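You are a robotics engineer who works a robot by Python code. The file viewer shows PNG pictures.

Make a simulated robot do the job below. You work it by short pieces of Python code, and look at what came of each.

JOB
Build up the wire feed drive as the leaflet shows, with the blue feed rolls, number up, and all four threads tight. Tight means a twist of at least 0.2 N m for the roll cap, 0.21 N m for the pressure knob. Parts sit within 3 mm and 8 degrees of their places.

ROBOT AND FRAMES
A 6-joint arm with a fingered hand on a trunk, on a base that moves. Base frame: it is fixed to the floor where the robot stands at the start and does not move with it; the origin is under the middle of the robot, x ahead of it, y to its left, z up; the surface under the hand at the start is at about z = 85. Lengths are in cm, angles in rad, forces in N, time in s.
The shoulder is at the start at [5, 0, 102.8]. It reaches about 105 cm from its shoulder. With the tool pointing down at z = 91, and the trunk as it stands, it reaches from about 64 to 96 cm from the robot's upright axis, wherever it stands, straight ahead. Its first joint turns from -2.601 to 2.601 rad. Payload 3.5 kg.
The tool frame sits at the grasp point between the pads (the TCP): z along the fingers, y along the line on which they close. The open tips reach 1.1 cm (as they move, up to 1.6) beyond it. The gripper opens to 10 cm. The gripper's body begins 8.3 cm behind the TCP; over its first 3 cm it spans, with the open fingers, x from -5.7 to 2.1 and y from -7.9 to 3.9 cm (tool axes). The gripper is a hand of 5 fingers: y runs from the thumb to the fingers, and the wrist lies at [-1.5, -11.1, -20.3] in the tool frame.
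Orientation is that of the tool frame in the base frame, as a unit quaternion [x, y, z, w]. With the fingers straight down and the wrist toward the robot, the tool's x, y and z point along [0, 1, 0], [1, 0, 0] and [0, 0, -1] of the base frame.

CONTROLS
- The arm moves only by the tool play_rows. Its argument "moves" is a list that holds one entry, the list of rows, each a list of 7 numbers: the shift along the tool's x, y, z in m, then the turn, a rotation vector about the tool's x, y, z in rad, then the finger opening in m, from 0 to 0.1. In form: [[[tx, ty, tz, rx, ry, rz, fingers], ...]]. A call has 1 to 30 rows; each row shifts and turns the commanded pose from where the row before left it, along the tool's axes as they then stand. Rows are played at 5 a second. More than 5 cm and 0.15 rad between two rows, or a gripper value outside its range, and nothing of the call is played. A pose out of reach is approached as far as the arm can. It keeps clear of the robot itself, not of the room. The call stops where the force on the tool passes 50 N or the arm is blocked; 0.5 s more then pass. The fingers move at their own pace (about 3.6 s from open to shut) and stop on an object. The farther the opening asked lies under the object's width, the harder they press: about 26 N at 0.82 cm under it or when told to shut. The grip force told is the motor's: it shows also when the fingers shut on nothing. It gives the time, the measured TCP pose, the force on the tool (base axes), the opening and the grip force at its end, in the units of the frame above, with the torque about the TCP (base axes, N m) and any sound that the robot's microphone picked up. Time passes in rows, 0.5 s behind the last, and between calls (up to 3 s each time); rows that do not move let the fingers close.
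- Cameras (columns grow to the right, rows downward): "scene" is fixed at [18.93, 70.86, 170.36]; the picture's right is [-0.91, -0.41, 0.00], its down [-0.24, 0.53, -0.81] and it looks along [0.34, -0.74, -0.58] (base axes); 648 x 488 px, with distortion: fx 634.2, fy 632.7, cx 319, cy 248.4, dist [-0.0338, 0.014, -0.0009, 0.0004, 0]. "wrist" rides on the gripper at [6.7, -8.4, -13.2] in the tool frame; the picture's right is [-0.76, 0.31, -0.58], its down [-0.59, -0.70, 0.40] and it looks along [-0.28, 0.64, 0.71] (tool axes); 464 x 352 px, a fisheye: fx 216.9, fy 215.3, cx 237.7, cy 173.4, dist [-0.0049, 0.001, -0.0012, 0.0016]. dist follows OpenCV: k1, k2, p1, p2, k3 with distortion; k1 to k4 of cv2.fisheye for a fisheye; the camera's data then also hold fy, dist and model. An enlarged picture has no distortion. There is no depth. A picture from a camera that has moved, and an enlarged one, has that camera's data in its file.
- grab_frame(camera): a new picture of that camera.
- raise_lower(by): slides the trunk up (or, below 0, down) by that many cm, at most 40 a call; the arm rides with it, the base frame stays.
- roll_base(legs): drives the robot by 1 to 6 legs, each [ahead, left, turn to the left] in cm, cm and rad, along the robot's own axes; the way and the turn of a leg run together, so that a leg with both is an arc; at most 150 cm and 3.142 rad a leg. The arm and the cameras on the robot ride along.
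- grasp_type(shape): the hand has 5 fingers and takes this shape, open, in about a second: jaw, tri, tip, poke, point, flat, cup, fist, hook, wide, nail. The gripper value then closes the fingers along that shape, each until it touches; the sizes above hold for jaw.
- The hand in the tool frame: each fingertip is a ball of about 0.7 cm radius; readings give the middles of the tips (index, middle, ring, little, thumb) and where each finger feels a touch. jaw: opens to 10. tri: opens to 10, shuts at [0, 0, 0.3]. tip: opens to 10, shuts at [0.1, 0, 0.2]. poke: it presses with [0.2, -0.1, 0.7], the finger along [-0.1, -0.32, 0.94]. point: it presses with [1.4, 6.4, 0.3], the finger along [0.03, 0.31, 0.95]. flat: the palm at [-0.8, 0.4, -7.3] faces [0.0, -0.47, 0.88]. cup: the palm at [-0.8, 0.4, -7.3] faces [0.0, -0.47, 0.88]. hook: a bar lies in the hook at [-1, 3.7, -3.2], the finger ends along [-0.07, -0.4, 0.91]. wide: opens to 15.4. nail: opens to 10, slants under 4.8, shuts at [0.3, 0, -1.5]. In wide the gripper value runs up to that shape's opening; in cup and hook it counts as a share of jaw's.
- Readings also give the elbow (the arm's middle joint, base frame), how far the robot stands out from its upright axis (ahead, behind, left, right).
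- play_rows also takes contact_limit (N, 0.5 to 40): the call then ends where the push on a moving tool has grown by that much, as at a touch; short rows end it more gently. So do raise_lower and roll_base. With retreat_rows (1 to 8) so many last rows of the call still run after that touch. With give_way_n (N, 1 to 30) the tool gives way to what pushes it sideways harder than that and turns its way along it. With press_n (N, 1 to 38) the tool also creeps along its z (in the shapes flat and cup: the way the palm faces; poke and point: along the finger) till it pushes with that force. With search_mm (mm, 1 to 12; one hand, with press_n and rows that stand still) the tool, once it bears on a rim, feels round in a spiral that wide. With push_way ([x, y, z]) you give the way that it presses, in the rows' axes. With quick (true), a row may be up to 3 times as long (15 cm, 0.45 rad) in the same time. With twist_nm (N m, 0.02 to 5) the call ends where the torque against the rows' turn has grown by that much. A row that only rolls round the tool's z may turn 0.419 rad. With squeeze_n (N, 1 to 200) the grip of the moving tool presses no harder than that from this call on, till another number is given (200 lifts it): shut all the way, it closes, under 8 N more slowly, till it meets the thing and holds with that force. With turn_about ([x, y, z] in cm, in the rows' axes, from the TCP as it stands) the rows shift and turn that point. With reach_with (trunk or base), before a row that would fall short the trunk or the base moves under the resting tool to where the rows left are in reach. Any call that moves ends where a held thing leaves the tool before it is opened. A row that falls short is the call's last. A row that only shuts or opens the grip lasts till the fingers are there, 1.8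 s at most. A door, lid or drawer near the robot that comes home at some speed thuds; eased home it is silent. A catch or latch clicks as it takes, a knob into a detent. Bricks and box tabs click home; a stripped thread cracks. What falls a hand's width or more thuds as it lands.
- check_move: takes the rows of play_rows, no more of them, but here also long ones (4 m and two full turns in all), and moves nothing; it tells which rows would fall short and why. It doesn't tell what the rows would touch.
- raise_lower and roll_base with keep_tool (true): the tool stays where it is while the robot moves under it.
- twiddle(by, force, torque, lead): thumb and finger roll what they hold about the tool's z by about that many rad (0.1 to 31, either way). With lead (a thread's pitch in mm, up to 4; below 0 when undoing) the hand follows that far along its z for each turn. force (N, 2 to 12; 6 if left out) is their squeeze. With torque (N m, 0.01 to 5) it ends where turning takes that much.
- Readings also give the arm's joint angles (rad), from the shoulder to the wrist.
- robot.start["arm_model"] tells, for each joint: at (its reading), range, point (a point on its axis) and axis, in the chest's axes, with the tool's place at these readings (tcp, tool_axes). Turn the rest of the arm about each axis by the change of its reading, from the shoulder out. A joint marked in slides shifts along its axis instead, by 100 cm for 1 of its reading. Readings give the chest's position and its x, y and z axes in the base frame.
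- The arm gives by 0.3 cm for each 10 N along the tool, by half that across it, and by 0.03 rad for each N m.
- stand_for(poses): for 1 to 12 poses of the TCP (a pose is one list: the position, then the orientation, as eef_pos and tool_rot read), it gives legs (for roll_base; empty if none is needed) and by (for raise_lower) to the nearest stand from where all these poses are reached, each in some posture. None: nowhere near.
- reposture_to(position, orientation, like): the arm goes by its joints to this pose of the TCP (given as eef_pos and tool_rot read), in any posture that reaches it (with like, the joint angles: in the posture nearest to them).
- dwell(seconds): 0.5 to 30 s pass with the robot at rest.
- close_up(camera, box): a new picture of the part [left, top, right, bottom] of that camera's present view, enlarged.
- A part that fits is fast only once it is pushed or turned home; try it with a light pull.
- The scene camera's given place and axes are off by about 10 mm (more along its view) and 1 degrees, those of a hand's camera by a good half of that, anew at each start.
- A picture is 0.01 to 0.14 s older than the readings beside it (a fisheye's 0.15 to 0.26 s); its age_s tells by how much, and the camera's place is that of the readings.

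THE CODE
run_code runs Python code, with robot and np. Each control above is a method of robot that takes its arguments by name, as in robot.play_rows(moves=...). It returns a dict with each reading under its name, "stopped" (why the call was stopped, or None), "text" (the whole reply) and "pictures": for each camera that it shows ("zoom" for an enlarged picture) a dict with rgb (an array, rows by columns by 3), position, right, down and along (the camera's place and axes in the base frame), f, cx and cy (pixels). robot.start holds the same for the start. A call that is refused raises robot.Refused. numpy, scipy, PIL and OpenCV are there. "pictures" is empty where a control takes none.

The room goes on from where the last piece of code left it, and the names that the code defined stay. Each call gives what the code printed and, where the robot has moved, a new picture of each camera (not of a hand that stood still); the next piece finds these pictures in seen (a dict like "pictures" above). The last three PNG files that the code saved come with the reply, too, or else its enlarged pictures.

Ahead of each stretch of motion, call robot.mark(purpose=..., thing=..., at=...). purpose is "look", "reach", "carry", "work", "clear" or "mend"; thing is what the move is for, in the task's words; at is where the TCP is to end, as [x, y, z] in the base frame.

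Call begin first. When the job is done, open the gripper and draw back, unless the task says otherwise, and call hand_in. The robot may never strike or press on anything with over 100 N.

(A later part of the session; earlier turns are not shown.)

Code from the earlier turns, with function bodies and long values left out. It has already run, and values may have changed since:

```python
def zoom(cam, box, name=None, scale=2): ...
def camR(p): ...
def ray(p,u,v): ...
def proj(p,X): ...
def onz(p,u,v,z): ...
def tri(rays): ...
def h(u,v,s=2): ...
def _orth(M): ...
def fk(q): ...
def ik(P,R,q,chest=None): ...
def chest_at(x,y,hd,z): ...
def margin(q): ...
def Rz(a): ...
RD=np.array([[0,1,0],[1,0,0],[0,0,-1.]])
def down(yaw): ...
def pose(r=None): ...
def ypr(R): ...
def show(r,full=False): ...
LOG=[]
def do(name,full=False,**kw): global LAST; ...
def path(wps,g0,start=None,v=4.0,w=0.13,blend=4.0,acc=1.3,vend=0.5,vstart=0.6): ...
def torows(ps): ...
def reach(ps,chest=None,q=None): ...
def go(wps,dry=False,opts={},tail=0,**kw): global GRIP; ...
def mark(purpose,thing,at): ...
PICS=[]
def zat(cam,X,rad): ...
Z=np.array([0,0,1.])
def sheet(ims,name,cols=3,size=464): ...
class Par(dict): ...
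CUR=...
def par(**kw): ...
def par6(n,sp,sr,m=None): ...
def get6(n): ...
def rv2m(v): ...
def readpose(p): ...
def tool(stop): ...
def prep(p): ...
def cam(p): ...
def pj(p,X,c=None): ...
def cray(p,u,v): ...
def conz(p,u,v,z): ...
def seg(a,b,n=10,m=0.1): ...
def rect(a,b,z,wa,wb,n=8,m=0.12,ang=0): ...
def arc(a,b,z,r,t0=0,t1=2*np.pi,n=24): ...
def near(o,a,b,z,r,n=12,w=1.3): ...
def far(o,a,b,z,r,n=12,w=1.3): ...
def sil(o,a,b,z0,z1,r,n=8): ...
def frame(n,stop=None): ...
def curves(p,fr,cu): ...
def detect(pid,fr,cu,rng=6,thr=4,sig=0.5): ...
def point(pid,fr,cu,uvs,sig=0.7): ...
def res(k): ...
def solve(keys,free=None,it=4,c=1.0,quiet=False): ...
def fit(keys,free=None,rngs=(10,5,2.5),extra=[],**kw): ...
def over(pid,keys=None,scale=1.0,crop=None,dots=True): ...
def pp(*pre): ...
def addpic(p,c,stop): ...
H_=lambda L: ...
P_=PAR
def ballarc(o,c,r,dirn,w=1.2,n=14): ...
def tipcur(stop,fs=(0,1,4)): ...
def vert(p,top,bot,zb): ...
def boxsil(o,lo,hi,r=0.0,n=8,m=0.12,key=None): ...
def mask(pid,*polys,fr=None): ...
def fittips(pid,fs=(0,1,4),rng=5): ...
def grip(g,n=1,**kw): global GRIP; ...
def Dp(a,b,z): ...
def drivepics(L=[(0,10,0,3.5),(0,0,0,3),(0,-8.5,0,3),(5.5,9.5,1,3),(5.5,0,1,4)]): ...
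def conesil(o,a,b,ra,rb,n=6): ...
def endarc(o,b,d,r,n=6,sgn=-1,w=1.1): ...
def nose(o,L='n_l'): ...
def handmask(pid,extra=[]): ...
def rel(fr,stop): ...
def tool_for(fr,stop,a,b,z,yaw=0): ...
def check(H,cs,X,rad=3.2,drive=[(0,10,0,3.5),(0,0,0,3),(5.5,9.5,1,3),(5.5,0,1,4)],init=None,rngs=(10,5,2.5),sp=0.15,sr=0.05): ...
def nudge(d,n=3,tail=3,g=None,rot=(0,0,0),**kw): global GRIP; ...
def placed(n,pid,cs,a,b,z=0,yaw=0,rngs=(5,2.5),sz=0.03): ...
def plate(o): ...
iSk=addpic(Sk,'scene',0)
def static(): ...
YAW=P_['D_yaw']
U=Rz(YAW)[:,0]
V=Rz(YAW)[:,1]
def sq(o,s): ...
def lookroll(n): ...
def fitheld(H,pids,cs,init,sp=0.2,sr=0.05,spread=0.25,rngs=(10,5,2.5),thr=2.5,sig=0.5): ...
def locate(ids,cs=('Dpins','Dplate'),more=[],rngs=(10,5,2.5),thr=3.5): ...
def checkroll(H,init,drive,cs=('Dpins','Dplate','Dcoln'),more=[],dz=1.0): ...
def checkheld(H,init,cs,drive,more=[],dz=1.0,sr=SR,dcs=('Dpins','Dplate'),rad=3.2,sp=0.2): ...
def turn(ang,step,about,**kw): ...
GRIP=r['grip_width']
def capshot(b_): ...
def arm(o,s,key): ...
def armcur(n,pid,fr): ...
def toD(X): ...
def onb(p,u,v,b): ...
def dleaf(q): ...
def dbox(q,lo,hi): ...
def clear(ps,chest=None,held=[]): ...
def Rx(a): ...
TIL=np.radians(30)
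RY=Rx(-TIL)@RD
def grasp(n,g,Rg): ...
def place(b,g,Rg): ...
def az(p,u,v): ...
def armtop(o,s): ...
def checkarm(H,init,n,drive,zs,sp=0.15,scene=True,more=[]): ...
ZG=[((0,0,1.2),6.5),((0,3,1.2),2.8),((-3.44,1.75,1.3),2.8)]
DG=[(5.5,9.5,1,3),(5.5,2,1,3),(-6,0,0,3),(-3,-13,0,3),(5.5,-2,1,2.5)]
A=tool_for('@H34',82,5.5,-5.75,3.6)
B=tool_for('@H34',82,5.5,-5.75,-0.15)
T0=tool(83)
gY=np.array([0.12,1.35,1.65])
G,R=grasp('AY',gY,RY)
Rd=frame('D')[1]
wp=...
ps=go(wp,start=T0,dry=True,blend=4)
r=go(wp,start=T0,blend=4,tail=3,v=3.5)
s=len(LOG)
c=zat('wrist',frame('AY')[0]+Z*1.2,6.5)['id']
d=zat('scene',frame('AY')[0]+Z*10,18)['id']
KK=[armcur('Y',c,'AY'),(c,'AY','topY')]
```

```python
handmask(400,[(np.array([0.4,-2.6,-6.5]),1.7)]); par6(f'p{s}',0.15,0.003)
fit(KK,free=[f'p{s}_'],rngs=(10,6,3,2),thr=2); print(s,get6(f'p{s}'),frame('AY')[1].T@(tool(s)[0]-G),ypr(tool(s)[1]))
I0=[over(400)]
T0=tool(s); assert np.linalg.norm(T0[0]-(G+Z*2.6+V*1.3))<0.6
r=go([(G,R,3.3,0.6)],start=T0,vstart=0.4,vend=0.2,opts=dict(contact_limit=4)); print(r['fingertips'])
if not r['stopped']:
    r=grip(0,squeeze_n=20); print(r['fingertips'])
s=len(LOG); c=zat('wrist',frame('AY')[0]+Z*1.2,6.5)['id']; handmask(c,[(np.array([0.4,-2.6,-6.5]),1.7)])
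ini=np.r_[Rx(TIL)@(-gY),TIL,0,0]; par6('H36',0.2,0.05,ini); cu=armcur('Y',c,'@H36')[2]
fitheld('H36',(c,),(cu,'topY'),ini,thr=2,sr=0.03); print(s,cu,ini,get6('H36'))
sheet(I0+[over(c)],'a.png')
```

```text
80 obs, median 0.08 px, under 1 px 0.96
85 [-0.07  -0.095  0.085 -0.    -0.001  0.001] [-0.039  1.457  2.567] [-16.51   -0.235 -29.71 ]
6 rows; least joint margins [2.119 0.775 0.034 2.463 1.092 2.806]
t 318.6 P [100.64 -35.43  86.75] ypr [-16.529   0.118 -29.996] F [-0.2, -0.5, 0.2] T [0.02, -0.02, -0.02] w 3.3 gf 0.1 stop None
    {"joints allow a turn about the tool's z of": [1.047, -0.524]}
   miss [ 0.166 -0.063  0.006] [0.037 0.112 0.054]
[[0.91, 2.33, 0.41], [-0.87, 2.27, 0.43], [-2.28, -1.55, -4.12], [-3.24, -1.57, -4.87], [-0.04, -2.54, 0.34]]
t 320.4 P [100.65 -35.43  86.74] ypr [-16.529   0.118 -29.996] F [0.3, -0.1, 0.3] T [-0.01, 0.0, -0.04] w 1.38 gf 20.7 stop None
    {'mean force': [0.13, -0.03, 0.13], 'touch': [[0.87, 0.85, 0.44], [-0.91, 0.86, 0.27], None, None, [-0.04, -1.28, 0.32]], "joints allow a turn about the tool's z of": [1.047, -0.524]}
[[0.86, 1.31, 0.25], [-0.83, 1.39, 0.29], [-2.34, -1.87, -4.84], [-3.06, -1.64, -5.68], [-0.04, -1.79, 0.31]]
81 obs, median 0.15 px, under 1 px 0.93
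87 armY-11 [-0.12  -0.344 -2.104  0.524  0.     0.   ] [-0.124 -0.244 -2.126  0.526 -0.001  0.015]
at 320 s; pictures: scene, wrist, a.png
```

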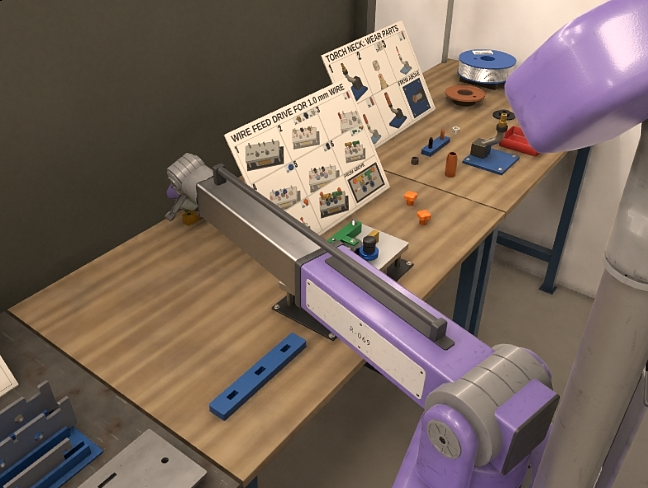

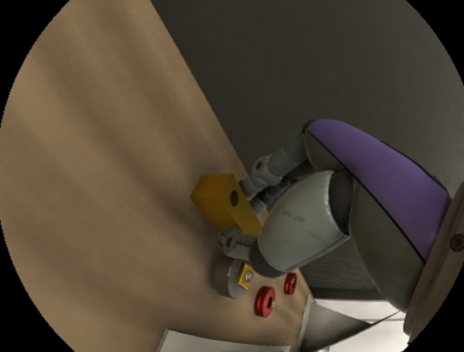

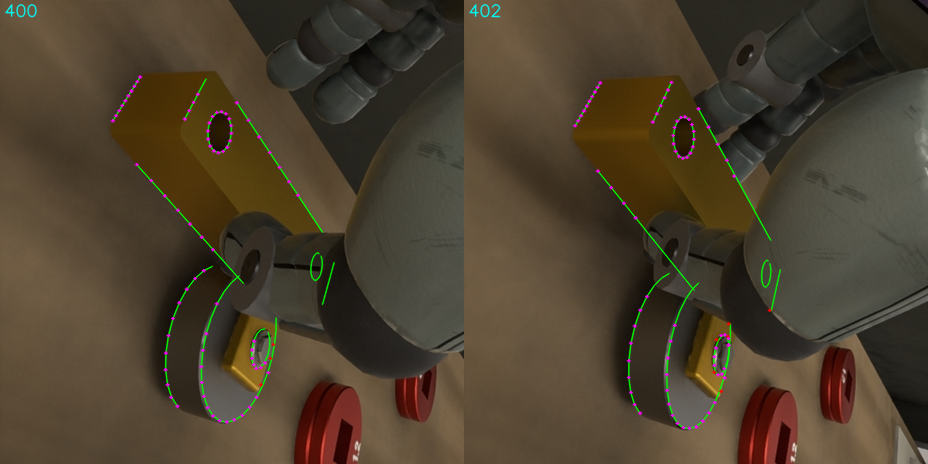

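```python
Rd=frame('D')[1]; R2=Rd@Rz(-0.015)@Rx(-TIL-0.06)@RD
HELD=[(tuple(RD.T@(get6('H36')[:3]+Rx(TIL)@np.array(c))),r_) for c,r_ in [((0,-4,1.2),1.9),((0,4,1.2),1.9),((-3.44,-1.75,1.2),2.2)]]
wp=[(G+Z*1.8+V*0.4,R,0,1.0),(Dp(43,11,1),R,0),(Dp(24.5,20.5,8.8),R2,0)]
ps=go(wp,start=(G,R),dry=True,blend=4,vstart=0.3); cl=clear(ps,held=HELD); print(cl); assert cl['leaf']>2
mark('carry','yellow pressure arm',Dp(5.6,7.1,1.7))
r=go(wp,start=(G,R),blend=4,vstart=0.3,v=3.2); print(r['fingertips'])
assert not r['stopped'] and r['wrist_force'][2]<-1.2
r=do('roll_base',legs=[[-19.2,-8.6,0]]); print(r['robot x, y, heading'],toD(r['eef_pos']))
s=len(LOG); par6('H37',0.2,0.05,get6('H36')+[0,0,-0.15,0.06,0,0])
c=zat('wrist',pose()[0],6.5)['id']; handmask(c,[(np.array([0.4,-2.6,-6.5]),1.7)])
fitheld('H37',(c,),('armY-11','topY'),get6('H37'),thr=2,sr=0.05); print(s,get6('H37'),rel('@H37',s))
sheet([over(c)],'a.png')
```

```text
13 rows; least joint margins [2.119 0.564 0.034 2.312 0.808 2.803]
{'leaf': 2.7, 'wall': 0.6, 'drive_arm': 0.3, 'table_arm': 6.9}
14 rows; least joint margins [2.119 0.564 0.034 2.312 0.808 2.804]
t 323.8 P [ 84.93 -11.15 100.3 ] ypr [-13.791   0.149 -33.714] F [-0.2, -0.3, -1.8] T [0.02, -0.03, -0.01] w 1.44 gf 20.0 stop None
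    {'touch': [[1.0, 0.9, 0.32], [-0.74, 1.01, 0.38], None, None, [-0.01, -1.17, 0.39]], "joints allow a turn about the tool's z of": [1.745, -0.873]}
   miss [ 0.105 -0.141 -0.088] [-0.232  0.211 -0.117]
[[1.0, 1.47, 0.36], [-0.72, 1.36, 0.44], [-2.29, -1.96, -5.5], [-3.17, -1.61, -6.22], [0.02, -1.69, 0.23]]
t 325.6 P [ 65.83 -19.68 100.29] ypr [-13.878   0.123 -33.734] F [-0.3, 0.3, -2.7] T [0.07, -0.02, -0.02] w 1.28 gf 19.4 stop None
    {'touch': [[0.98, 0.84, 0.39], [-0.81, 0.85, 0.31], None, None, [0.1, -1.35, 0.28]]}
[-1.91, 0.92, -0.004] [7.901 7.832 8.702]
82 obs, median 0.14 px, under 1 px 0.89
89 [-0.131 -0.095 -2.162  0.569 -0.038 -0.007] (array([7.515, 6.424, 6.944]), array([-0.896, -1.874, -1.018]))
at 326 s; pictures: scene, wrist, a.png
```

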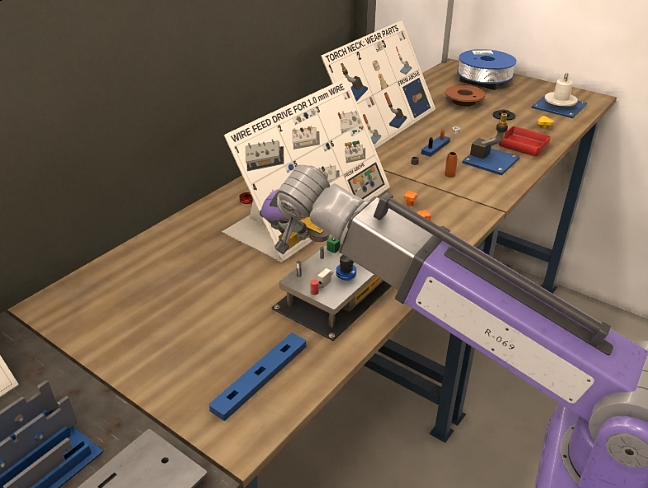

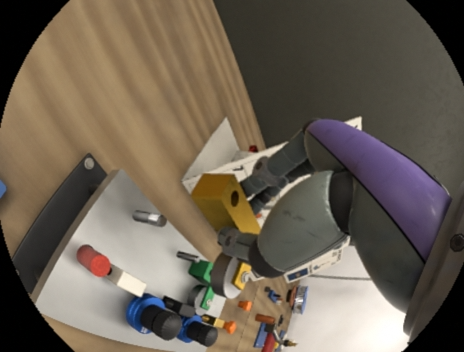

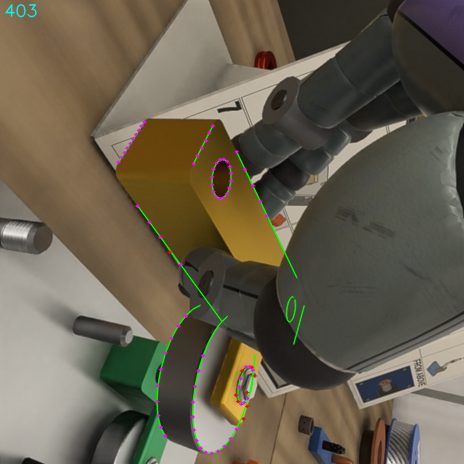

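```python
A=tool_for('@H37',89,5.5,5.75,3.95)
r=go([(A[0]+Z*1.2,A[1],0,1.2),(*A,0,0.6)],start=tool(89),vstart=0.4,vend=0.2,blend=0.6,tail=3,opts=dict(contact_limit=4)); print(r['fingertips'])
ZY=[((0,0,1.2),6.5),((0,4,1.2),2.6),((-3.44,-1.75,1.3),2.8)]; DY=[(5.5,9.5,1.5,2.5),(5.5,2,1.3,2.5),(7,13,0,2.5),(-5,13,0,2.5),(-6,3,0,3)]
s=checkarm('H38',get6('H37'),'Y',DY,ZY)
ids=[p['id'] for p in PICS if p['stop']==s]; sheet([over(i) for i in ids[:4]],'b.png',cols=4)
```

```text
8 rows; least joint margins [2.389 0.568 0.069 2.307 0.806 2.882]
t 328.5 P [ 63.66 -19.99  97.26] ypr [-12.832   1.914 -32.7  ] F [0.3, 0.6, -2.3] T [0.03, -0.03, 0.04] w 1.27 gf 19.8 stop None
    {'mean force': [0.04, -0.11, -2.61], 'touch': [[0.86, 0.89, 0.33], [-0.77, 0.88, 0.36], None, None, [0.03, -1.33, 0.26]], "joints allow a turn about the tool's z of": [1.92, -0.873]}
   miss [ 0.162  0.018 -0.042] [-0.095 -0.146  0.203]
[[0.84, 1.28, 0.45], [-0.88, 1.48, 0.28], [-2.29, -1.96, -5.5], [-3.17, -1.61, -6.22], [0.06, -1.79, 0.29]]
87 obs, median 0.11 px, under 1 px 0.99
   tool 90 [ 63.629 -19.894  97.453] [-12.82    1.893 -32.698] off prior [-0.002  0.098  0.143 -0.     0.    -0.   ]
77 obs, median 0.08 px, under 1 px 0.88
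149 obs, median 0.21 px, under 1 px 0.88
90 wrist only [-0.127 -0.123 -2.13   0.572 -0.018  0.03 ] [5.618 5.881 4.144] [1.997 0.914 0.11 ]
64 obs, median 0.19 px, under 1 px 0.81
  scene at that height [5.443 5.881 4.149] [ 1.801  1.234 -0.015]
at 329 s; pictures: scene, wrist, a.png, b.png
```

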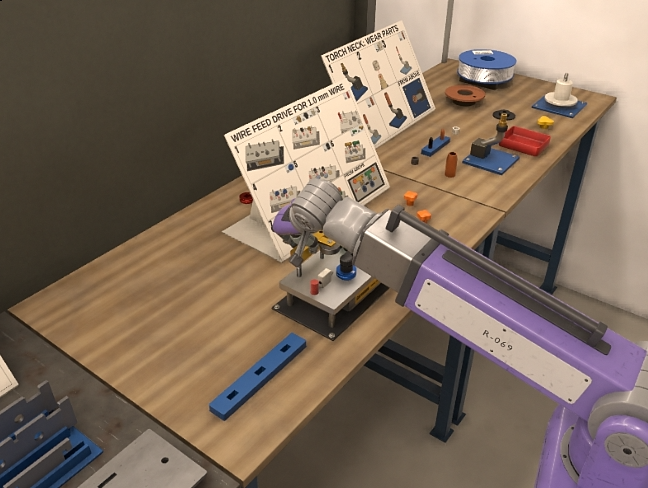

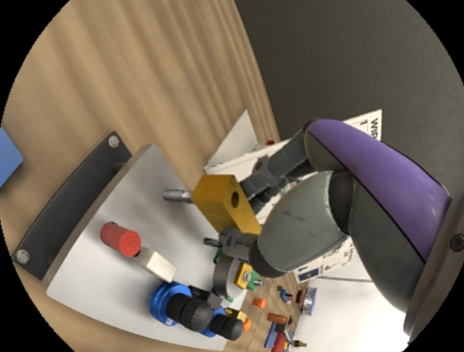

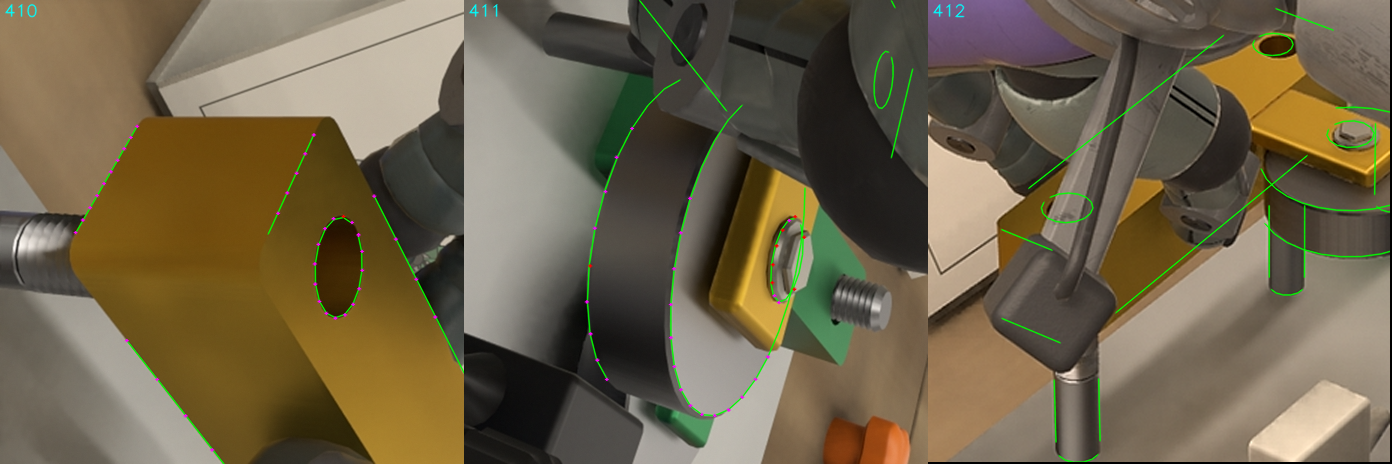

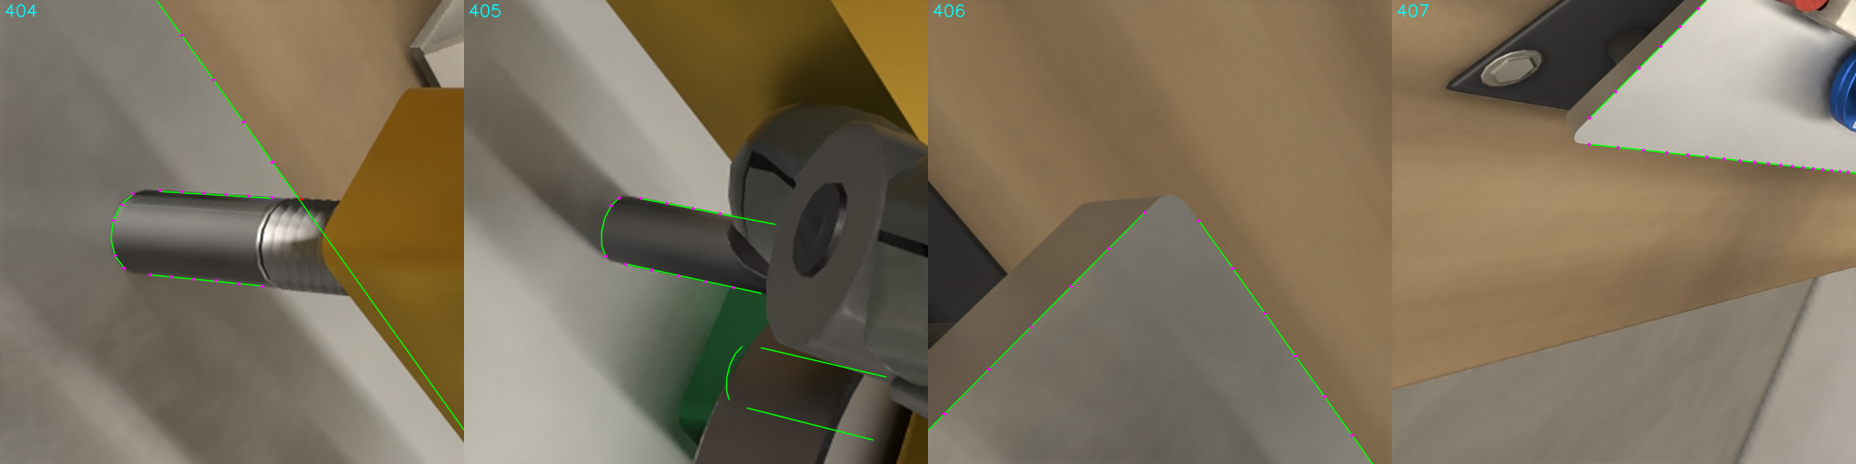

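```python
A=tool_for('@H38',90,5.54,5.75,3.65)
r=go([(*A,0,0.4)],start=tool(90),vstart=0.3,vend=0.2,tail=3,opts=dict(contact_limit=3)); print(r['fingertips'])
s=checkarm('H39',get6('H38'),'Y',DY,ZY)
```

```text
6 rows; least joint margins [2.391 0.601 0.068 2.314 0.827 2.888]
t 329.9 P [ 63.61 -19.97  96.71] ypr [-14.745   1.185 -32.706] F [-0.8, -0.4, -2.9] T [0.01, -0.05, 0.02] w 1.27 gf 20.0 stop None
    {'mean force': [-0.1, 0.04, -2.62], 'touch': [[0.88, 0.86, 0.37], [-0.75, 0.88, 0.35], None, None, [0.05, -1.21, 0.27]], "joints allow a turn about the tool's z of": [1.745, -1.047]}
   miss [ 0.071  0.041 -0.25 ] [0.121 0.185 0.072]
[[0.84, 1.28, 0.45], [-0.88, 1.48, 0.28], [-2.29, -1.96, -5.5], [-3.17, -1.61, -6.22], [0.06, -1.79, 0.29]]
79 obs, median 0.10 px, under 1 px 0.96
   tool 91 [ 63.407 -20.079  96.935] [-14.774   1.165 -32.608] off prior [-0.161 -0.041  0.193  0.    -0.    -0.   ]
76 obs, median 0.08 px, under 1 px 0.92
147 obs, median 0.19 px, under 1 px 0.88
91 wrist only [-0.128 -0.127 -2.142  0.571 -0.016  0.029] [5.421 5.65  3.614] [-0.039  0.317  0.107]
51 obs, median 0.19 px, under 1 px 0.75
  scene at that height [5.43  5.684 3.592] [-0.134  0.503  0.136]
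at 330 s; pictures: scene, wrist, a.png
```

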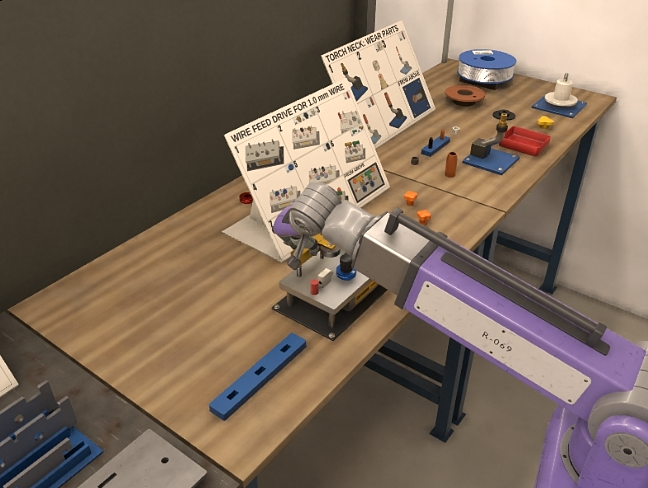

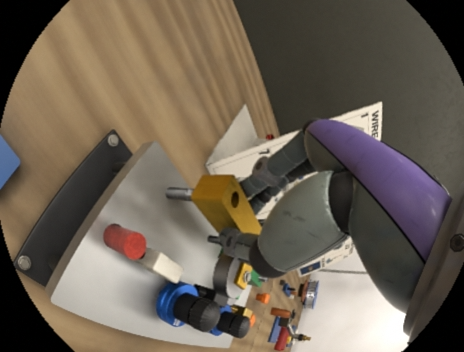

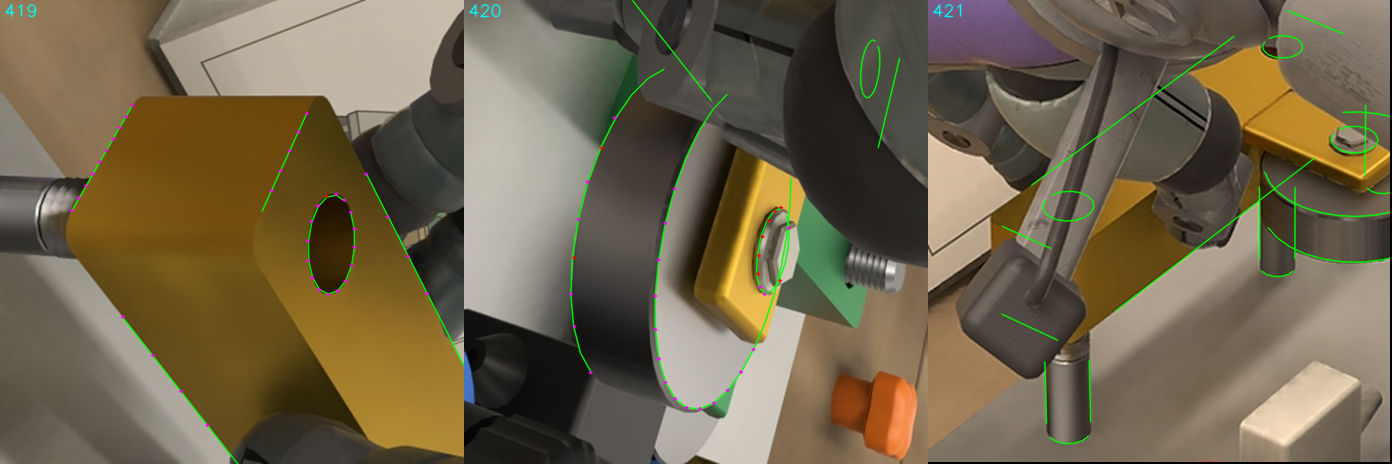

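```python
A=tool_for('@H39',91,5.5,5.735,3.55); B=tool_for('@H39',91,5.5,5.735,-0.15)
mark('carry','yellow pressure arm',B[0])
r=go([(*A,0,0.12),(*B,0,0.22)],start=tool(91),vstart=0.12,vend=0.15,blend=0.04,opts=dict(contact_limit=3.5),tail=3); print(r['fingertips'])
s=checkarm('H40',get6('H39'),'Y',DY[2:]+[(-6,-8,0,3)],ZY)
```

```text
22 rows; least joint margins [2.392 0.612 0.06  2.299 0.829 2.934]
t 332.4 P [ 63.55 -20.09  95.54] ypr [-14.911   0.853 -32.923] F [0.0, 0.9, -2.8] T [0.03, -0.01, -0.03] w 1.14 gf 20.5 stop stopped in row 10: the force on the tool changed by as much as was asked; the commanded pose now lies on the row's line, as far along as the tool got
    {'touch': [[1.02, 0.82, 0.39], [-0.84, 0.94, 0.31], None, None, [0.04, -1.28, 0.36]], "joints allow a turn about the tool's z of": [1.92, -1.047], 'stopped in row 10': "the force on the tool changed by as much as was asked; the commanded pose now lies on the row's line, as far along as the tool got"}
   miss [ 0.056 -0.082  2.37 ] [-0.209  0.063 -0.171]
[[0.98, 1.22, 0.3], [-0.87, 1.41, 0.35], [-2.29, -1.96, -5.5], [-3.17, -1.61, -6.22], [0.06, -1.79, 0.29]]
62 obs, median 0.06 px, under 1 px 1.00
   tool 92 [ 63.47  -20.049  95.581] [-14.808   0.879 -32.917] off prior [-0.021  0.007  0.047 -0.     0.     0.   ]
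79 obs, median 0.08 px, under 1 px 0.89
154 obs, median 0.19 px, under 1 px 0.89
92 wrist only [-0.131 -0.071 -2.151  0.584  0.005  0.056] [5.481 5.726 2.228] [1.134 1.104 0.593]
47 obs, median 0.26 px, under 1 px 0.81
  scene at that height [5.489 5.738 2.22 ] [1.417 1.134 0.761]
at 332 s; pictures: scene, wrist, a.png
```

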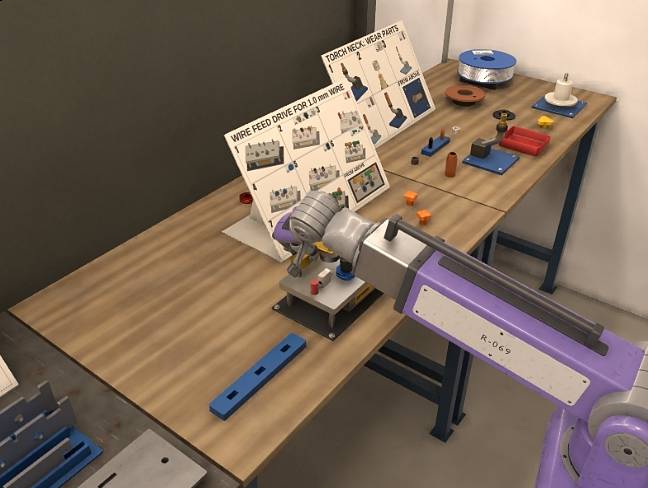

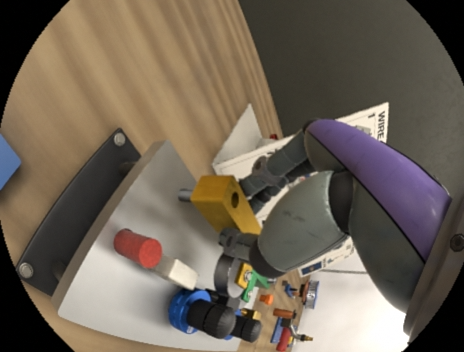

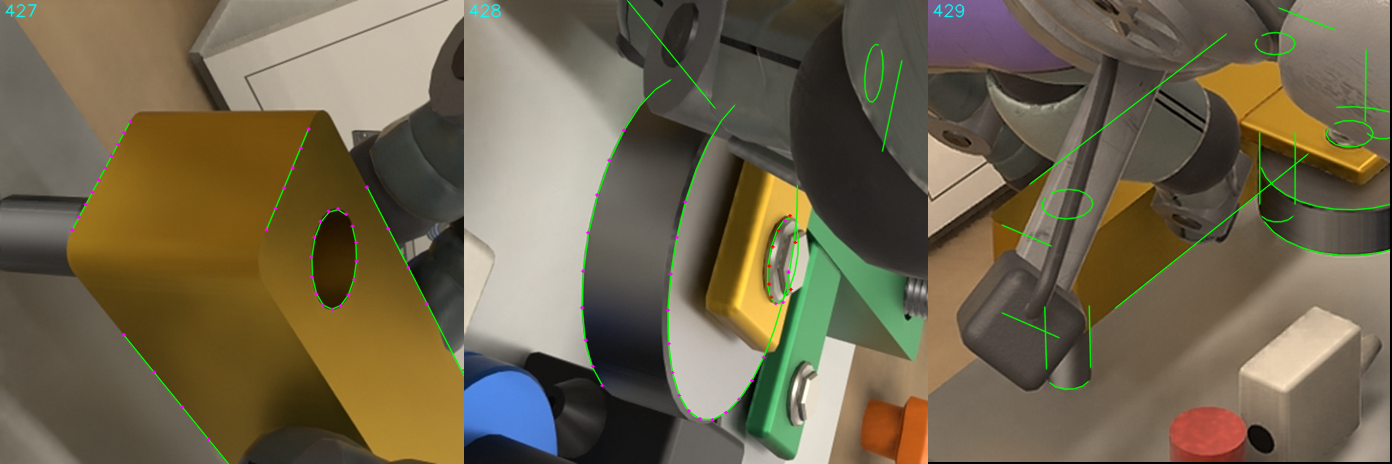

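```python
A=tool_for('@H40',92,5.5,5.74,1.8,np.radians(0.3)); B=tool_for('@H40',92,5.5,5.74,-0.15,np.radians(0.3))
r=go([(*A,0,0.25),(*B,0,0.22)],start=tool(92),vstart=0.2,vend=0.15,blend=0.1,opts=dict(contact_limit=6),tail=3); print(r['fingertips'])
s=checkarm('H41',get6('H40'),'Y',DY[2:]+[(-6,-8,0,3)],ZY)
```

```text
16 rows; least joint margins [2.395 0.638 0.058 2.266 0.854 2.954]
t 335.7 P [ 63.54 -19.99  93.32] ypr [-15.823  -0.18  -33.507] F [-0.2, -0.5, -1.2] T [0.04, -0.03, 0.02] w 1.13 gf 20.5 stop None
    {'mean force': [0.41, 0.7, -1.48], 'touch': [[1.03, 0.94, 0.46], [-0.76, 0.91, 0.45], None, None, [0.14, -1.19, 0.29]], "joints allow a turn about the tool's z of": [1.92, -1.222]}
   miss [0.061 0.031 0.126] [-0.035  0.088 -0.184]
[[0.98, 1.22, 0.3], [-0.87, 1.41, 0.35], [-2.29, -1.96, -5.5], [-3.17, -1.61, -6.22], [0.1, -1.88, 0.26]]
45 obs, median 0.05 px, under 1 px 0.98
   tool 93 [ 63.435 -20.069  93.376] [-15.859  -0.131 -33.525] off prior [-0.034 -0.035  0.117  0.     0.001 -0.001]
69 obs, median 0.18 px, under 1 px 0.83
136 obs, median 0.25 px, under 1 px 0.81
93 wrist only [-0.125 -0.046 -2.154  0.585  0.001  0.051] [5.466 5.702 0.017] [-0.132 -0.073 -0.005]
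40 obs, median 0.15 px, under 1 px 0.82
  scene at that height [5.465 5.685 0.028] [-0.22  -0.286 -0.163]
at 336 s; pictures: scene, wrist, a.png
```

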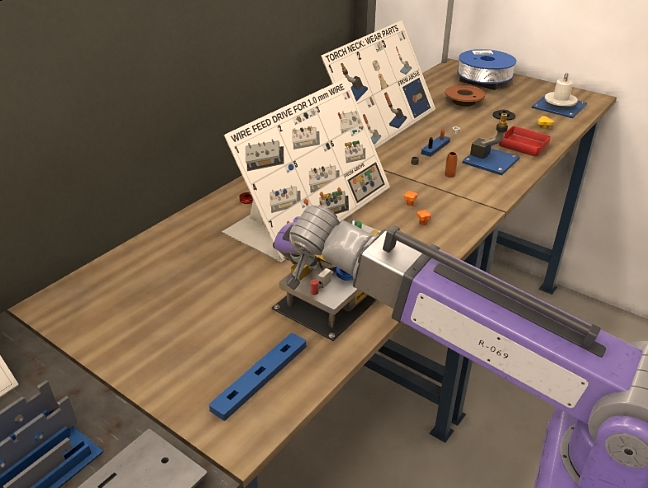

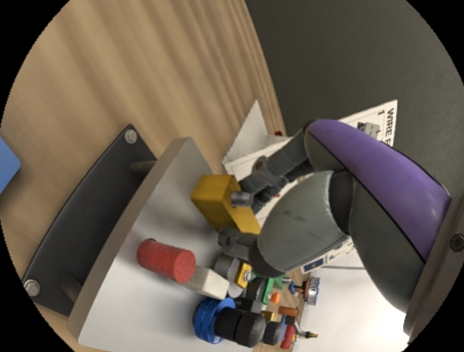

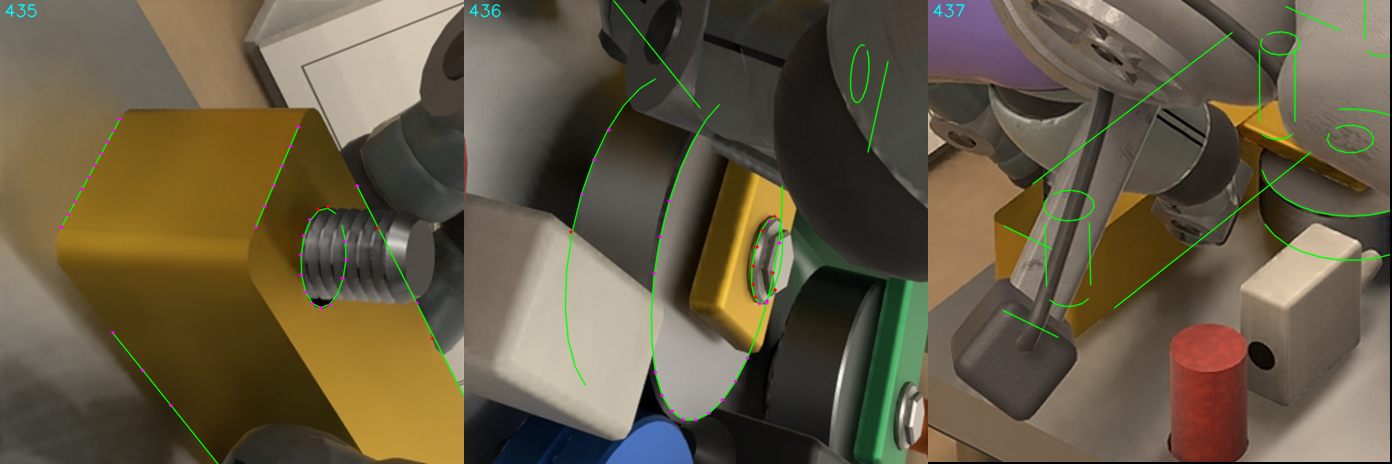

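```python
par(kn_r=(0.9,0.1),kn_z0=(1.7,0.2),kn_z1=(2.75,0.2),kn_r0=(1.5,0.15),kn_r1=(0.18,0.1),kn_r2=(0.0,0.03))
def star(t,z):
    r=P_['kn_r0']-P_['kn_r1']*np.cos(4*t)+P_['kn_r2']*np.cos(8*t); return np.stack([r*np.cos(t),r*np.sin(t),z+0*t],1)
def knob(o):
    t=np.arctan2(o[1],o[0]); w=np.linspace(-1.25,1.25,22)
    return [star(t+np.pi+w,P_['kn_z1']),star(t+w,P_['kn_z0']),near(o,0,0,0,P_['kn_r'],12,1.2)]+sil(o,0,0,0.05,0.6,P_['kn_r'],5)
CUR['knob']=knob
for n,pid,uv,lobes in (('N1',14,(573,405),[(495,395),(593,370),(655,425),(548,452)]),('N2',16,(413,175),[(335,197),(385,138),(492,170),(440,220)])):
    Q=np.array([conz(PICS[iSk],*h(*x),P_['table']+2.75) for x in lobes]); c=Q.mean(0); y=np.angle(np.exp(4j*np.arctan2((Q-c)[:,1],(Q-c)[:,0])).sum()*-1)/4
    print(n,c,np.degrees(y)); par(**{n+'_x':(c[0],1),n+'_y':(c[1],1),n+'_yaw':(y,0.3)})
NK=[(14,'N1','knob'),(16,'N2','knob')]
fit(NK,free=['N1','N2','kn_'],rngs=(10,6,3,2)); pp('N1','N2','kn_')
NK+=[(241,'N1','knob'),(243,'N2','knob')]
fit(NK,free=['N1','N2','kn_'],rngs=(8,4,2)); pp('N1','N2','kn_')
sheet([over(14,None,2.3,(224,150,424,350)),over(16,None,2.3,(224,150,424,350)),over(241)],'a.png')
print(toD(frame('N1')[0]),toD(frame('N2')[0]))
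```

```text
N1 [ 49.447 -55.588  87.844] -42.300865566470456
N2 [ 54.985 -62.681  87.844] -5.35077324866474
132 obs, median 0.13 px, under 1 px 0.99
kn_r=0.922  kn_z0=1.782  kn_z1=2.834  kn_r0=1.445  kn_r1=0.198  kn_r2=0.001  N1_x=49.407  N1_y=-55.546  N1_yaw=-0.790  N2_x=54.990  N2_y=-62.760  N2_yaw=-0.129
251 obs, median 0.36 px, under 1 px 0.88
kn_r=0.951  kn_z0=1.759  kn_z1=2.831  kn_r0=1.445  kn_r1=0.198  kn_r2=0.005  N1_x=49.420  N1_y=-55.538  N1_yaw=-0.798  N2_x=55.000  N2_y=-62.767  N2_yaw=-0.117
[ -0.146 -30.773  -6.494] [  6.898 -36.584  -6.494]
at 336 s; pictures: a.png
```

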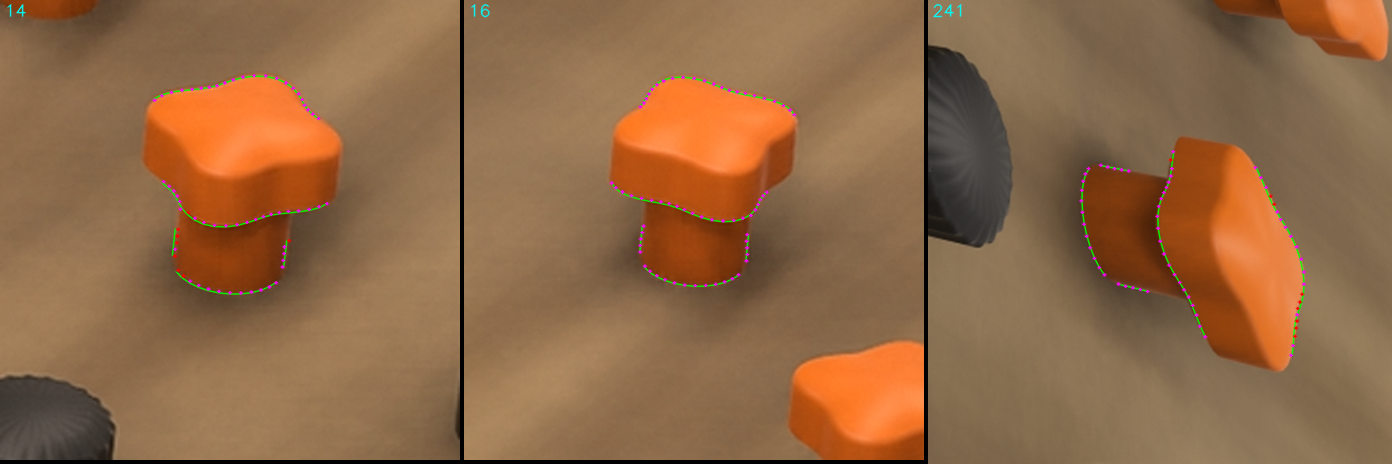

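```python
T0=tool(93); R=down(P_['N1_yaw']); Pn=frame('N1')[0]; G=Pn+Z*2.62+R[:,1]*0.08-R[:,0]*0.04
wp=[(T0[0]+Z*2.5,T0[1],3.3,1.3),(T0[0]+Z*7,frame('D')[1]@Rx(-0.45)@RD,4.0),(Dp(3,-18,9),down(-0.5),7),(G+Z*9,R,9),(G+Z*4.5,R,9.5)]
print(clear(go(wp,start=T0,dry=True,blend=3.5)))
mark('clear','yellow pressure arm',T0[0]+Z*7)
r=grip(3.1)
mark('reach','pressure knob',G)
r=go(wp,start=T0,blend=3.5)
r=do('grasp_type',shape='tip'); GRIP=r['grip_width']
s=len(LOG); a=zat('wrist',Pn+Z*1.6,3)['id']; b=zat('scene',Pn+Z*1.6,4)['id']; c=zat('wrist',frame('N2')[0]+Z*1.6,3)['id']; d=zat('scene',Dp(3,0,1),9)['id']
locate([a,c],cs=(),more=[('N1','knob'),('N2','knob')]); print(s,R.T@(tool(s)[0]-G))
sheet([over(a),over(b,[(b,'N1','knob')],2.3,(224,150,424,350))],'a.png'); sheet([over(d,None,1.5)],'b.png')
```

```text
16 rows; least joint margins [1.642 0.521 0.058 2.264 0.771 2.733]
{'leaf': 11.1, 'wall': 40.1, 'drive_arm': 1.9, 'table_arm': 11.2}
t 337.4 P [ 63.55 -20.16  93.15] ypr [-15.95   -0.074 -33.702] F [1.1, 0.3, -0.3] T [0.01, -0.04, 0.0] w 3.25 gf 0.0 stop None
    {'mean force': [0.54, 0.13, 0.17], "joints allow a turn about the tool's z of": [1.92, -1.222]}
16 rows; least joint margins [1.642 0.521 0.059 2.264 0.771 2.733]
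t 341.7 P [ 49.68 -55.73  91.9 ] ypr [-45.695   0.169   0.193] F [0.1, -0.5, -0.3] T [0.04, -0.03, -0.02] w 9.5 gf 0.1 stop None
    {"joints allow a turn about the tool's z of": [2.094, -1.047]}
   miss [ 0.232 -0.107 -0.314] [ 0.256 -0.02   0.015]
t 342.6 P [ 49.68 -55.72  91.9 ] ypr [-45.694   0.232   0.342] F [-0.2, -0.4, 0.0] T [0.03, 0.0, -0.02] w 9.99 gf 0.0 stop None
110 obs, median 0.43 px, under 1 px 0.80
   tool 96 [ 49.586 -55.6    92.088] [-45.881   0.148   0.318] off prior [-0.061  0.139  0.104 -0.001 -0.001 -0.003]
96 [ 0.115  0.08  -4.374]
at 343 s; pictures: scene, wrist, a.png, b.png
```

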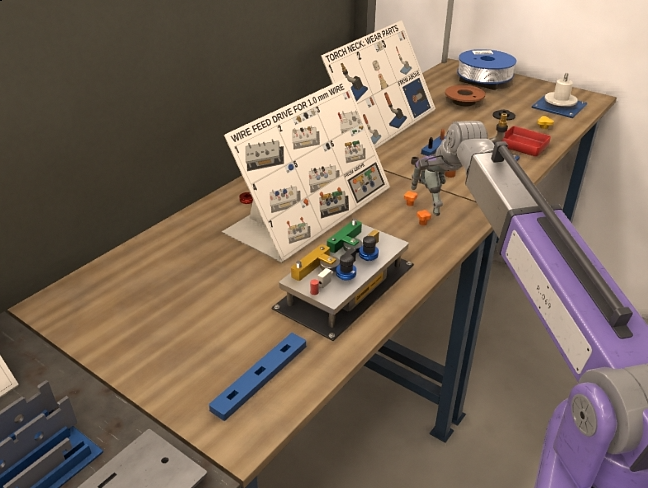

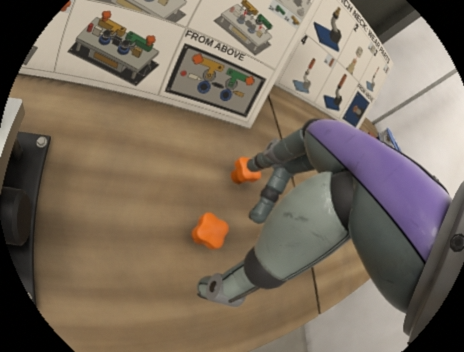

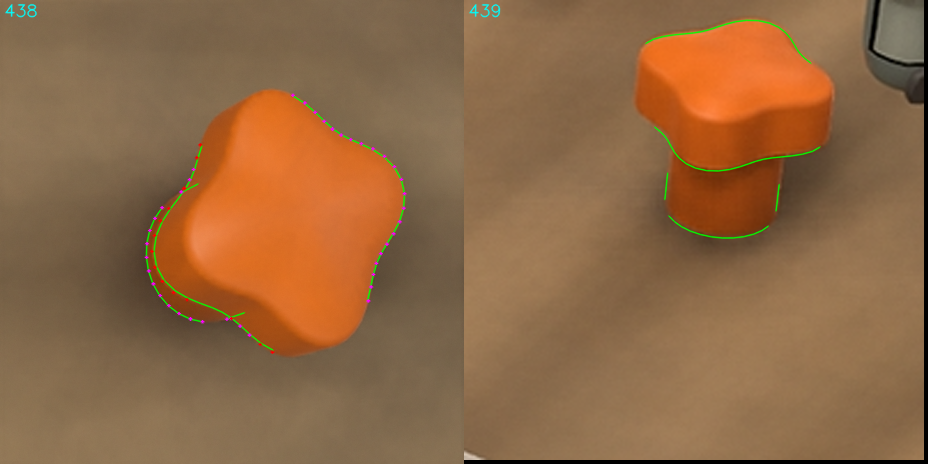

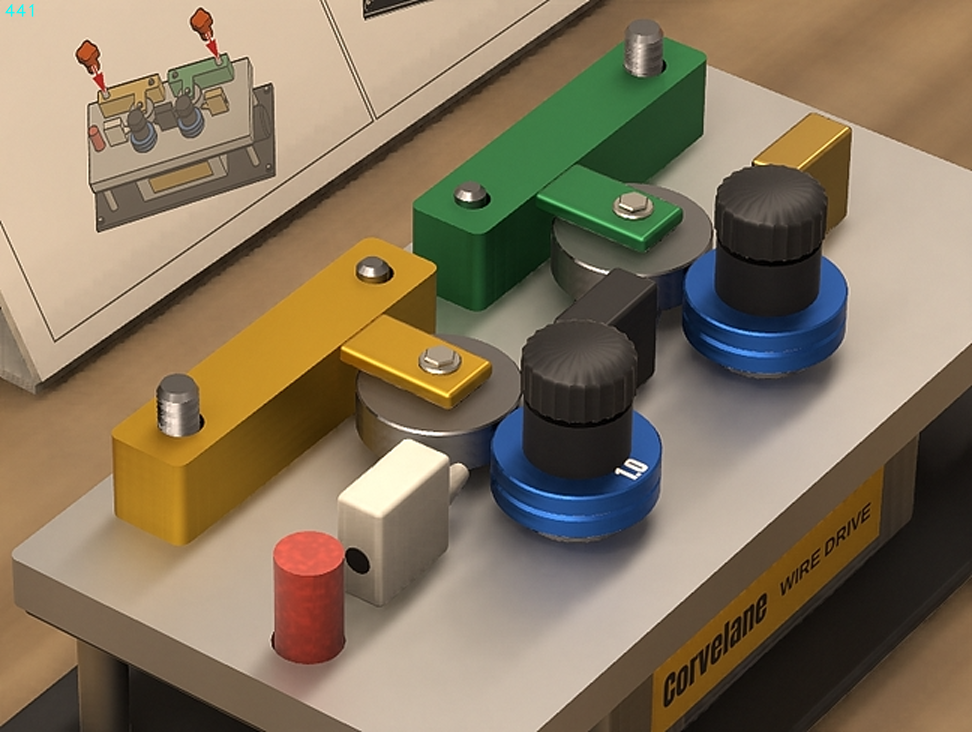

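```python
placed('PAG',441,('armG-11','topG'),5.5,-5.75); placed('PAY',441,('armY-11','topY'),5.5,5.75)
r=go([(G+Z*1.5,R,4.8,0.4),(G,R,3.8,0.5)],start=tool(96),vstart=0.3,vend=0.15,opts=dict(contact_limit=4)); print(r['fingertips'])
assert not r['stopped']
r=grip(0,squeeze_n=8); print(r['fingertips'])
assert r['grip_force']>3 and r['grip_width']>1.5
a=zat('wrist',Pn+Z*1.6,3)['id']; handmask(a)
fitheld('H42',(a,),('knob',),[-0.1,0.04,-2.62,0,0,0],sr=0.04,sp=0.1); print(get6('H42'))
sheet([over(a)],'b.png')
R2=down(YAW); E=Dp(5.5,-9.5,4.1)-R2@RD.T@get6('H42')[:3]
mark('carry','pressure knob',E-Z*1.3)
r=go([(G+Z*1.5,R,0,1.0),(G+Z*13,down(-0.5),0),(E+Z*3,R2,0),(E,R2,0)],start=(G,R),vstart=0.3,blend=3.5,tail=4)
print(r['fingertips'])
DK1=[(5.5,-2,2,3),(2,-4,2,3),(2,4,2,3),(5.5,9.5,2,3),(-6,0,0,3),(-4,-13,0,3)]
s=checkheld('H43',get6('H42'),('knob',),DK1,more=[('PAG','topG'),('PAY','topY')],dz=1.3,sr=0.05,dcs=('Dplate',))
```

```text
112 obs, median 0.14 px, under 1 px 0.81
PAG [ 5.442 -5.78  -0.002] [0.086 0.03  0.02 ]
114 obs, median 0.15 px, under 1 px 0.89
PAY [5.463 5.695 0.004] [-0.041 -0.049  0.048]
11 rows; least joint margins [1.643 0.684 0.146 2.773 0.92  2.853]
t 345.4 P [ 49.68 -55.7   87.62] ypr [-45.695  -0.299   0.126] F [0.3, -0.1, -0.1] T [0.02, -0.01, -0.04] w 4.15 gf 0.0 stop None
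    {"joints allow a turn about the tool's z of": [2.094, -1.047]}
   miss [ 0.232 -0.077 -0.094] [-0.126 -0.299  0.015]
[[-0.07, 2.51, 0.43], [-0.9, -1.2, -3.25], [-2.29, -1.73, -4.13], [-3.3, -1.64, -4.91], [0.01, -2.87, 0.34]]
t 346.7 P [ 49.68 -55.7   87.63] ypr [-45.695  -0.299   0.126] F [-0.9, -0.2, -0.2] T [0.03, -0.02, 0.04] w 2.88 gf 8.1 stop None
    {'mean force': [0.1, -0.12, -0.01], 'touch': [[-0.08, 1.43, 0.34], None, None, None, [0.03, -1.66, 0.32]], "joints allow a turn about the tool's z of": [2.094, -1.047]}
[[0.07, 1.85, 0.42], [-0.88, -1.49, -4.01], [-2.27, -1.91, -4.7], [-3.07, -1.68, -5.56], [-0.08, -2.23, 0.35]]
42 obs, median 0.17 px, under 1 px 0.95
[-0.106 -0.019 -2.641 -0.01  -0.004  0.017]
17 rows; least joint margins [1.605 0.527 0.123 2.573 0.711 2.53 ]
t 350.3 P [ 59.68 -35.96  98.04] ypr [-12.751  -0.197  -0.304] F [-0.1, -0.7, -0.1] T [0.04, 0.0, -0.01] w 2.89 gf 8.0 stop None
    {'mean force': [-0.06, -0.16, 0.09], 'touch': [[0.02, 1.33, 0.34], None, None, None, [0.0, -1.54, 0.34]], "joints allow a turn about the tool's z of": [2.094, -0.524]}
   miss [-0.072  0.093 -0.29 ] [-0.34  -0.125  0.063]
[[0.07, 1.85, 0.42], [-0.73, -1.6, -4.77], [-2.25, -2.01, -5.46], [-3.19, -1.71, -6.16], [-0.08, -2.23, 0.35]]
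145 obs, median 0.19 px, under 1 px 0.89
   tool 99 [ 59.695 -35.977  98.236] [-12.799  -0.281  -0.187] off prior [ 0.04  -0.013  0.086  0.002 -0.001 -0.001]
101 obs, median 0.26 px, under 1 px 0.96
99 held [-0.075 -0.021 -2.597 -0.003 -0.008  0.01 ] rel [ 5.472 -9.45   4.05 ] [ 0.611 -0.731 -0.395]
at 350 s; pictures: scene, wrist, b.png, a.png
```

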